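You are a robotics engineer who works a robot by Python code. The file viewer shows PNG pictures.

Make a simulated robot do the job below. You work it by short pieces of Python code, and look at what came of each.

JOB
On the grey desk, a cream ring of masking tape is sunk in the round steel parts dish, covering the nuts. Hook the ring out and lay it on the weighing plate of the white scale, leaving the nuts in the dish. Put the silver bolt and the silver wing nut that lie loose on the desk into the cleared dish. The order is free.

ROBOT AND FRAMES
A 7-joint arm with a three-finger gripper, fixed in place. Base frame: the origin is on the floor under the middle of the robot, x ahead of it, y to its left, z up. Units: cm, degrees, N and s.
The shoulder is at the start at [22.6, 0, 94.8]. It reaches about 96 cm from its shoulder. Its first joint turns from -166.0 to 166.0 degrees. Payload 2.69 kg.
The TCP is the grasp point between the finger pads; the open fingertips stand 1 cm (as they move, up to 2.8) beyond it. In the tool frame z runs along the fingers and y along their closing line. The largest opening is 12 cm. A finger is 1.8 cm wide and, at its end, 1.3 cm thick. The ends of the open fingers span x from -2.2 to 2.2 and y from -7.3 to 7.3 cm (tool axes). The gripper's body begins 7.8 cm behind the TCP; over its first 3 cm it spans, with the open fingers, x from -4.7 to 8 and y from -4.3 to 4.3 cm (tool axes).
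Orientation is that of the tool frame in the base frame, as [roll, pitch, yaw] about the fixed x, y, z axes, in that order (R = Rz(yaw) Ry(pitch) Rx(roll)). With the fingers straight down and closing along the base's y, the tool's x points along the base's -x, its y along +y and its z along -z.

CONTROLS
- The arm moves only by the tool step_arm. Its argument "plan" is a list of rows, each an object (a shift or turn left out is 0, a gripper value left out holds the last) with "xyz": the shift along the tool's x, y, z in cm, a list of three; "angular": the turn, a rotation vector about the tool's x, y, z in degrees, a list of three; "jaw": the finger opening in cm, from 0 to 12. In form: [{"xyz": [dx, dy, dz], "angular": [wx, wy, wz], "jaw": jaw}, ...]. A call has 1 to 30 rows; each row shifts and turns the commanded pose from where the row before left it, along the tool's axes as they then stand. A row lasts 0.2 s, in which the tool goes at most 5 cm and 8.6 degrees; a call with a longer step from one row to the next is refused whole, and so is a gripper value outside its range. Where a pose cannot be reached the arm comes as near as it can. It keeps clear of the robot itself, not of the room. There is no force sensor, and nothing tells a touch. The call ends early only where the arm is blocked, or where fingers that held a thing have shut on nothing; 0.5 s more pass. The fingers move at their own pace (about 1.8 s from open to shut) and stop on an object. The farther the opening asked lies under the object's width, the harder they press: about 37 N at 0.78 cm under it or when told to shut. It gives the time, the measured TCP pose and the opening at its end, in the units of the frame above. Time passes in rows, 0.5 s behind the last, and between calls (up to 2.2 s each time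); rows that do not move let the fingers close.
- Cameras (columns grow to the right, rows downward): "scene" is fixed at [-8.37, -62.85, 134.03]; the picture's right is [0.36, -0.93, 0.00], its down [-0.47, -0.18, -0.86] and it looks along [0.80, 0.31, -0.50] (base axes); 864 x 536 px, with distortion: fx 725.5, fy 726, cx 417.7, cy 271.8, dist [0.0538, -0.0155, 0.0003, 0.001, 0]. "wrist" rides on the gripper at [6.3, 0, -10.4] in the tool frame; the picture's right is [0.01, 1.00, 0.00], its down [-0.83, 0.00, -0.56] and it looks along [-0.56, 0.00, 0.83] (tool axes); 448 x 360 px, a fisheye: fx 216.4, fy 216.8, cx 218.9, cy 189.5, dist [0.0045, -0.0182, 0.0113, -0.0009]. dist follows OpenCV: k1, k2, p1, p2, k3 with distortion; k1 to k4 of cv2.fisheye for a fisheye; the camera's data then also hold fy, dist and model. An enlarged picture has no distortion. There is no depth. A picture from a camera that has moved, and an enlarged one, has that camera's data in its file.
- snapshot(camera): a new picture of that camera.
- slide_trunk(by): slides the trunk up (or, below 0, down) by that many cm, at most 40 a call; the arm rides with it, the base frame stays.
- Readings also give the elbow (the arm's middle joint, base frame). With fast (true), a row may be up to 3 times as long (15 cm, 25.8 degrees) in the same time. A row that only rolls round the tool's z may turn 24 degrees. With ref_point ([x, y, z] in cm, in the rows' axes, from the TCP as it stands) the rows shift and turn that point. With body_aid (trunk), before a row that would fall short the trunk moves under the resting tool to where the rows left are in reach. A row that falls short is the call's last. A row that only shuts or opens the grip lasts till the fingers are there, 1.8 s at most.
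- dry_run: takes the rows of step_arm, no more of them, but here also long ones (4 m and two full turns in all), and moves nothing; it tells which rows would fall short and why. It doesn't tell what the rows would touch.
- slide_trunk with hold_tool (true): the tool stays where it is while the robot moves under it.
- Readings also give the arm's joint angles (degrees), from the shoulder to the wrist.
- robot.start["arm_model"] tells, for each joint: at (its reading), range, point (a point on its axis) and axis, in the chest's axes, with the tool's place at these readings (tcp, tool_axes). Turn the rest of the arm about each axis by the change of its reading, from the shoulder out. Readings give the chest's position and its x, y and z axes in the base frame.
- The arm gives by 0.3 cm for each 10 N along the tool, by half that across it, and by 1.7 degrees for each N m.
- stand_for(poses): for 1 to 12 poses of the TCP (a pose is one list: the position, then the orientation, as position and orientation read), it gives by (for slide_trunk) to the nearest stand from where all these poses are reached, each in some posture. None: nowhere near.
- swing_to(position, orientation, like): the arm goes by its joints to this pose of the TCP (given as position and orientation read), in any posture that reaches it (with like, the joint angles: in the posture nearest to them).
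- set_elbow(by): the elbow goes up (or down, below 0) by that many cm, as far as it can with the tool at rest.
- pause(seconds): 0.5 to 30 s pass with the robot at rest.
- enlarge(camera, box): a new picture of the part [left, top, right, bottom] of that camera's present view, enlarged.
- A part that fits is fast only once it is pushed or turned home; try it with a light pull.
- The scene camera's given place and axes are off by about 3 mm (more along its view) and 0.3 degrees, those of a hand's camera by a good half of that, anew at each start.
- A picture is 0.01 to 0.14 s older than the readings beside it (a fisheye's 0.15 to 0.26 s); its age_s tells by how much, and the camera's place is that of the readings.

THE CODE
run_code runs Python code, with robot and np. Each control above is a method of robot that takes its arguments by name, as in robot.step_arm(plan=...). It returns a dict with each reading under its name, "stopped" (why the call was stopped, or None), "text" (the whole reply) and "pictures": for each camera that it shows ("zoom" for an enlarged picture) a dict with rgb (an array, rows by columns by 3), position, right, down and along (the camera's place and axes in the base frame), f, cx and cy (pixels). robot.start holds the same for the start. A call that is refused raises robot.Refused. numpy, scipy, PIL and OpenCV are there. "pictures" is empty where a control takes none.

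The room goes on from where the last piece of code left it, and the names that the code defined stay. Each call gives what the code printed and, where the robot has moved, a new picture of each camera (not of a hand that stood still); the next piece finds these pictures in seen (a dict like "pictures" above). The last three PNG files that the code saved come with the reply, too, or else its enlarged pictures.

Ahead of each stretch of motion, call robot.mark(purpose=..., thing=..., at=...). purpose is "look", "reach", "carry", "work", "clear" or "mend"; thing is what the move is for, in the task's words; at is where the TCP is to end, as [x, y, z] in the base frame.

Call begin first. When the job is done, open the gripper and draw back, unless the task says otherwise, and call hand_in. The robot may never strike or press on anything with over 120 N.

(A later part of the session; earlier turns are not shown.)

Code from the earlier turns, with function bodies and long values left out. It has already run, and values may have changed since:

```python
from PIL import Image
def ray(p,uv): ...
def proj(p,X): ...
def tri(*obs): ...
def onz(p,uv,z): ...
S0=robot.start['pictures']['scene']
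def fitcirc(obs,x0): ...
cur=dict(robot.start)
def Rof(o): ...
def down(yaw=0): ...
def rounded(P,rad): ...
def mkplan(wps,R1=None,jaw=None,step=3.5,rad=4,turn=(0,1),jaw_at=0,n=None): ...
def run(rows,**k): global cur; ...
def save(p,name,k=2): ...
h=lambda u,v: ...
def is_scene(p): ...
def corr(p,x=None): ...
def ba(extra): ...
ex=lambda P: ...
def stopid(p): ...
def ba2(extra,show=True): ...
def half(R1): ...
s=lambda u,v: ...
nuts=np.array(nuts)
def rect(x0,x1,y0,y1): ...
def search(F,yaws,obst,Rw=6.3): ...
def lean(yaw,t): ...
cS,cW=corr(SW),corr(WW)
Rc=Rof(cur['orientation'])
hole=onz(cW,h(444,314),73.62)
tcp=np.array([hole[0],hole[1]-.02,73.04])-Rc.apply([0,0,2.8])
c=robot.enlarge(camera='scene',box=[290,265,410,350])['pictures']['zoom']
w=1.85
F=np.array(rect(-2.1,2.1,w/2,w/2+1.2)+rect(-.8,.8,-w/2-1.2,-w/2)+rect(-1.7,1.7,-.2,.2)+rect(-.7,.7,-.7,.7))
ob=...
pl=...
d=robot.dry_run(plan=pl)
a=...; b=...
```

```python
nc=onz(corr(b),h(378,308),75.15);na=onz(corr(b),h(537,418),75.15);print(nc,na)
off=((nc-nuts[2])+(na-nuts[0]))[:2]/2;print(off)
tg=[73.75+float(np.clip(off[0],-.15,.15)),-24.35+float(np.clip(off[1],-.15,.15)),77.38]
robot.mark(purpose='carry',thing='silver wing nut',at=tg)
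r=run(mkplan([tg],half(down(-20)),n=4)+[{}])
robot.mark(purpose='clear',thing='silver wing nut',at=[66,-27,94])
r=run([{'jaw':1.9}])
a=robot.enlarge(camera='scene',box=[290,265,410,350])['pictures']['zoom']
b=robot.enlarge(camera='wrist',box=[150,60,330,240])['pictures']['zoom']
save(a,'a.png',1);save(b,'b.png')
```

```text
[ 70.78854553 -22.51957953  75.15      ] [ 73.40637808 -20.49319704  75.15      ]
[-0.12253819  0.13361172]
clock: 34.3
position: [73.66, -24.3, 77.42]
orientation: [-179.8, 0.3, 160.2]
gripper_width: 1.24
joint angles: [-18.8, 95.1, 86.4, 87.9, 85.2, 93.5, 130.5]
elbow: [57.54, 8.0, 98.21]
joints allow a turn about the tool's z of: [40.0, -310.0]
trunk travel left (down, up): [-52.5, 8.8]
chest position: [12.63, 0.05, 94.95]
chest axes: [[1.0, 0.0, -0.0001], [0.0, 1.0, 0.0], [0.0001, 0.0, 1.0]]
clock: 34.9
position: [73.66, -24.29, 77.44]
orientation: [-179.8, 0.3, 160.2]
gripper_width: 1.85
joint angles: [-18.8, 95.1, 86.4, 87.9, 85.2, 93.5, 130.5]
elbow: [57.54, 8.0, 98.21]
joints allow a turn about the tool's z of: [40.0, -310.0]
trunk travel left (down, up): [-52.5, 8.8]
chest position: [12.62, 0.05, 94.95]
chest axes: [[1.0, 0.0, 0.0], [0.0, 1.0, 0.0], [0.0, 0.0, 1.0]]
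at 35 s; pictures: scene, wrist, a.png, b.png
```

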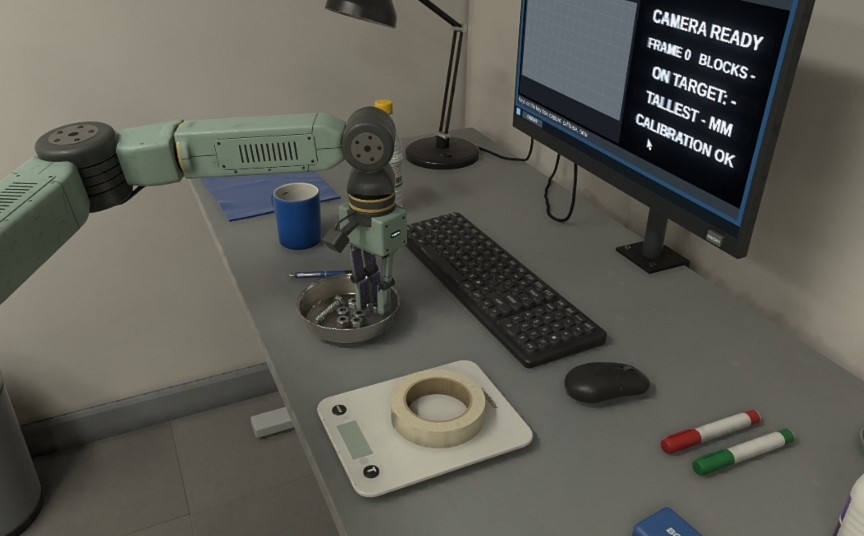

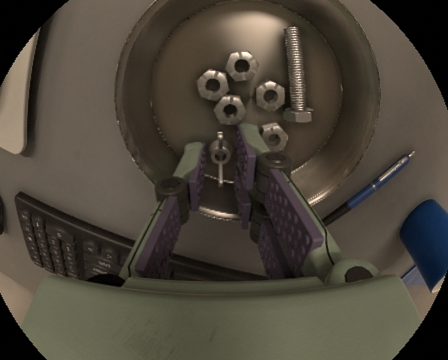

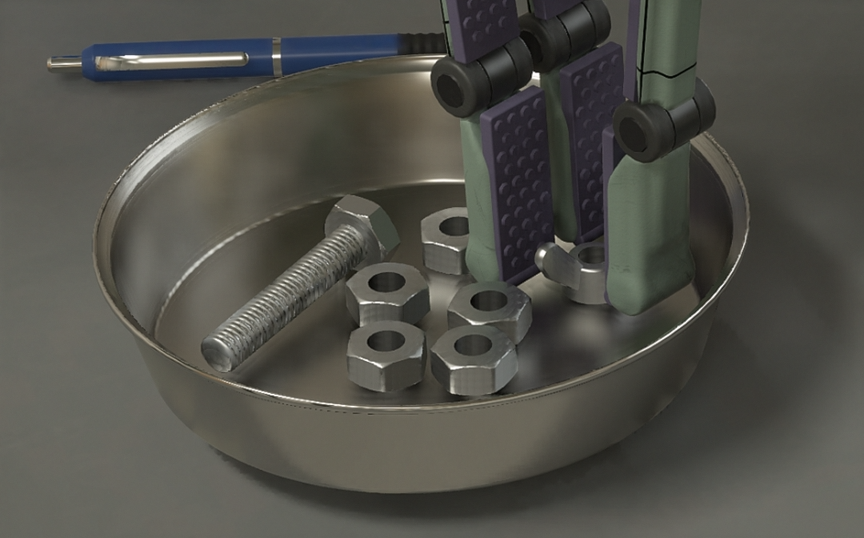

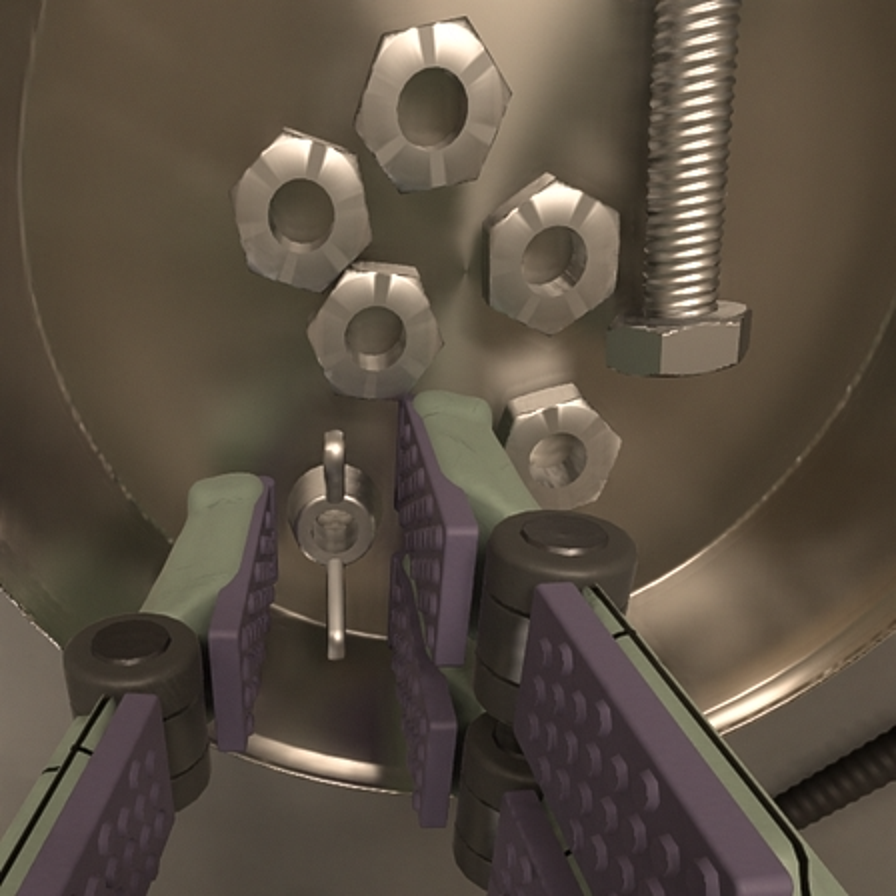

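```python
robot.mark(purpose='clear',thing='silver wing nut',at=[64,-25,95])
r=run(mkplan([[73.66,-24.29,87],[64,-25,95]],jaw=12,jaw_at=.3,rad=[5],step=3.2))
a=robot.enlarge(camera='scene',box=[290,265,410,350])['pictures']['zoom']
b=robot.enlarge(camera='scene',box=[300,345,550,505])['pictures']['zoom']
Sn=robot.snapshot(camera='scene')['pictures']['scene']
save(a,'a.png',1);save(b,'b.png',1)
d=np.abs(Sn['rgb'].astype(int)-S0['rgb']).max(2);Image.fromarray(np.clip(d*4,0,255).astype('uint8')).save('c.png')
```

```text
clock: 37.4
position: [64.01, -24.95, 95.06]
orientation: [179.9, 0.2, 159.9]
gripper_width: 11.96
joint angles: [-20.1, 109.0, 71.5, 94.9, 68.8, 105.6, 119.1]
elbow: [55.27, 8.53, 107.53]
joints allow a turn about the tool's z of: [50.0, -290.0]
trunk travel left (down, up): [-52.5, 8.8]
chest position: [12.62, 0.05, 94.95]
chest axes: [[1.0, 0.0, 0.0001], [0.0, 1.0, 0.0], [-0.0001, 0.0, 1.0]]
at 37 s; pictures: scene, wrist, a.png, b.png, c.png
```

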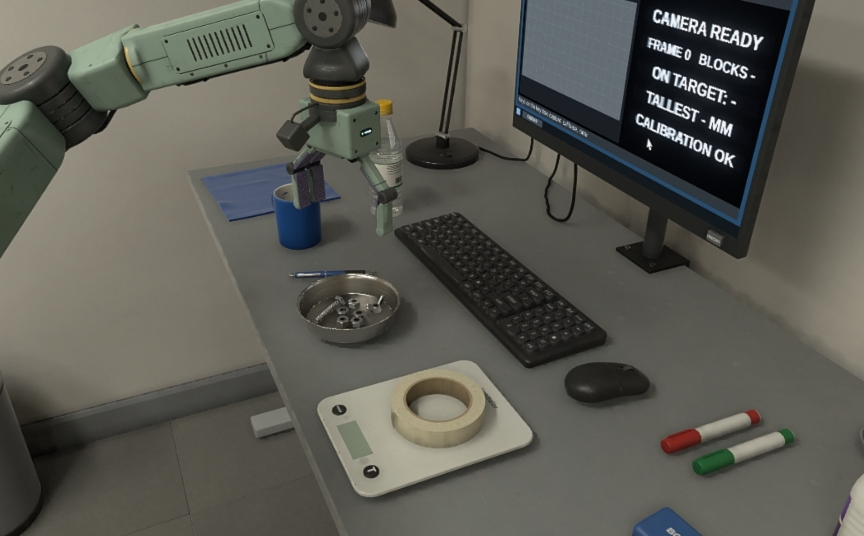

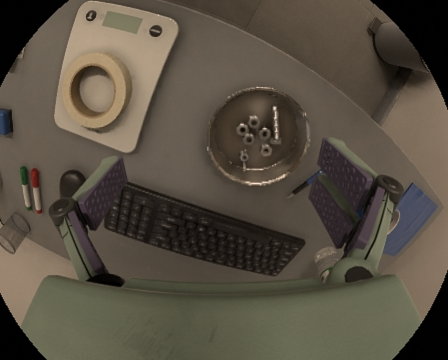

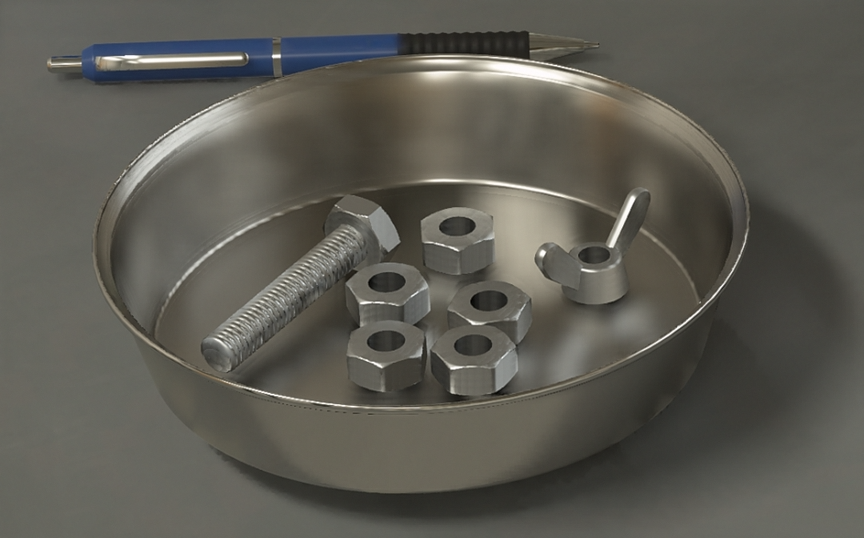

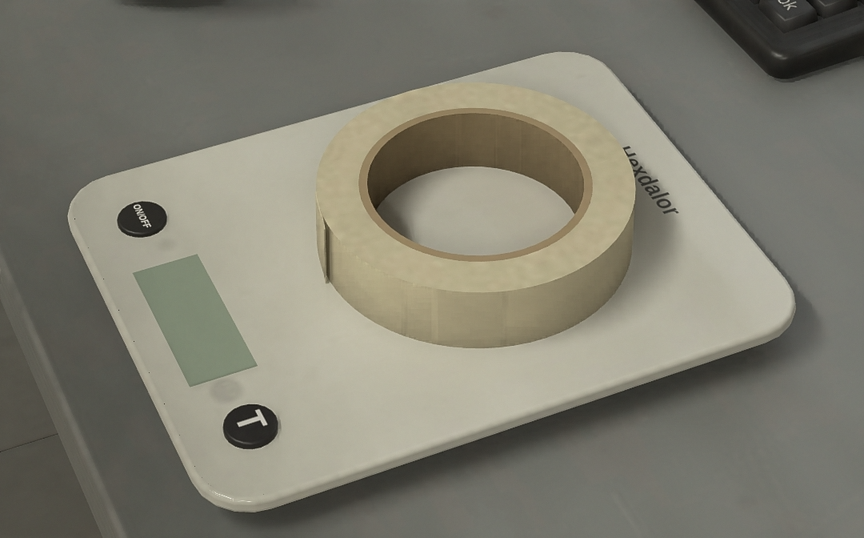

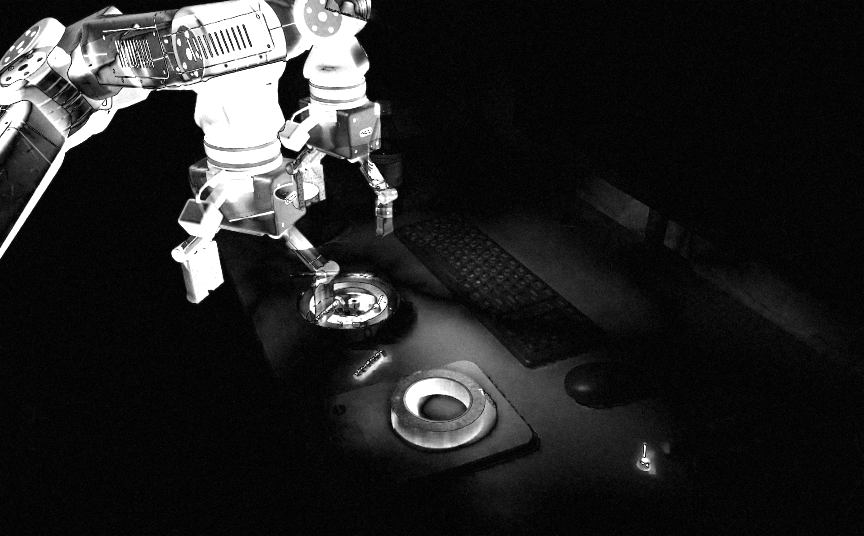

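Request:
hand_in()

```text
Handed in.
```

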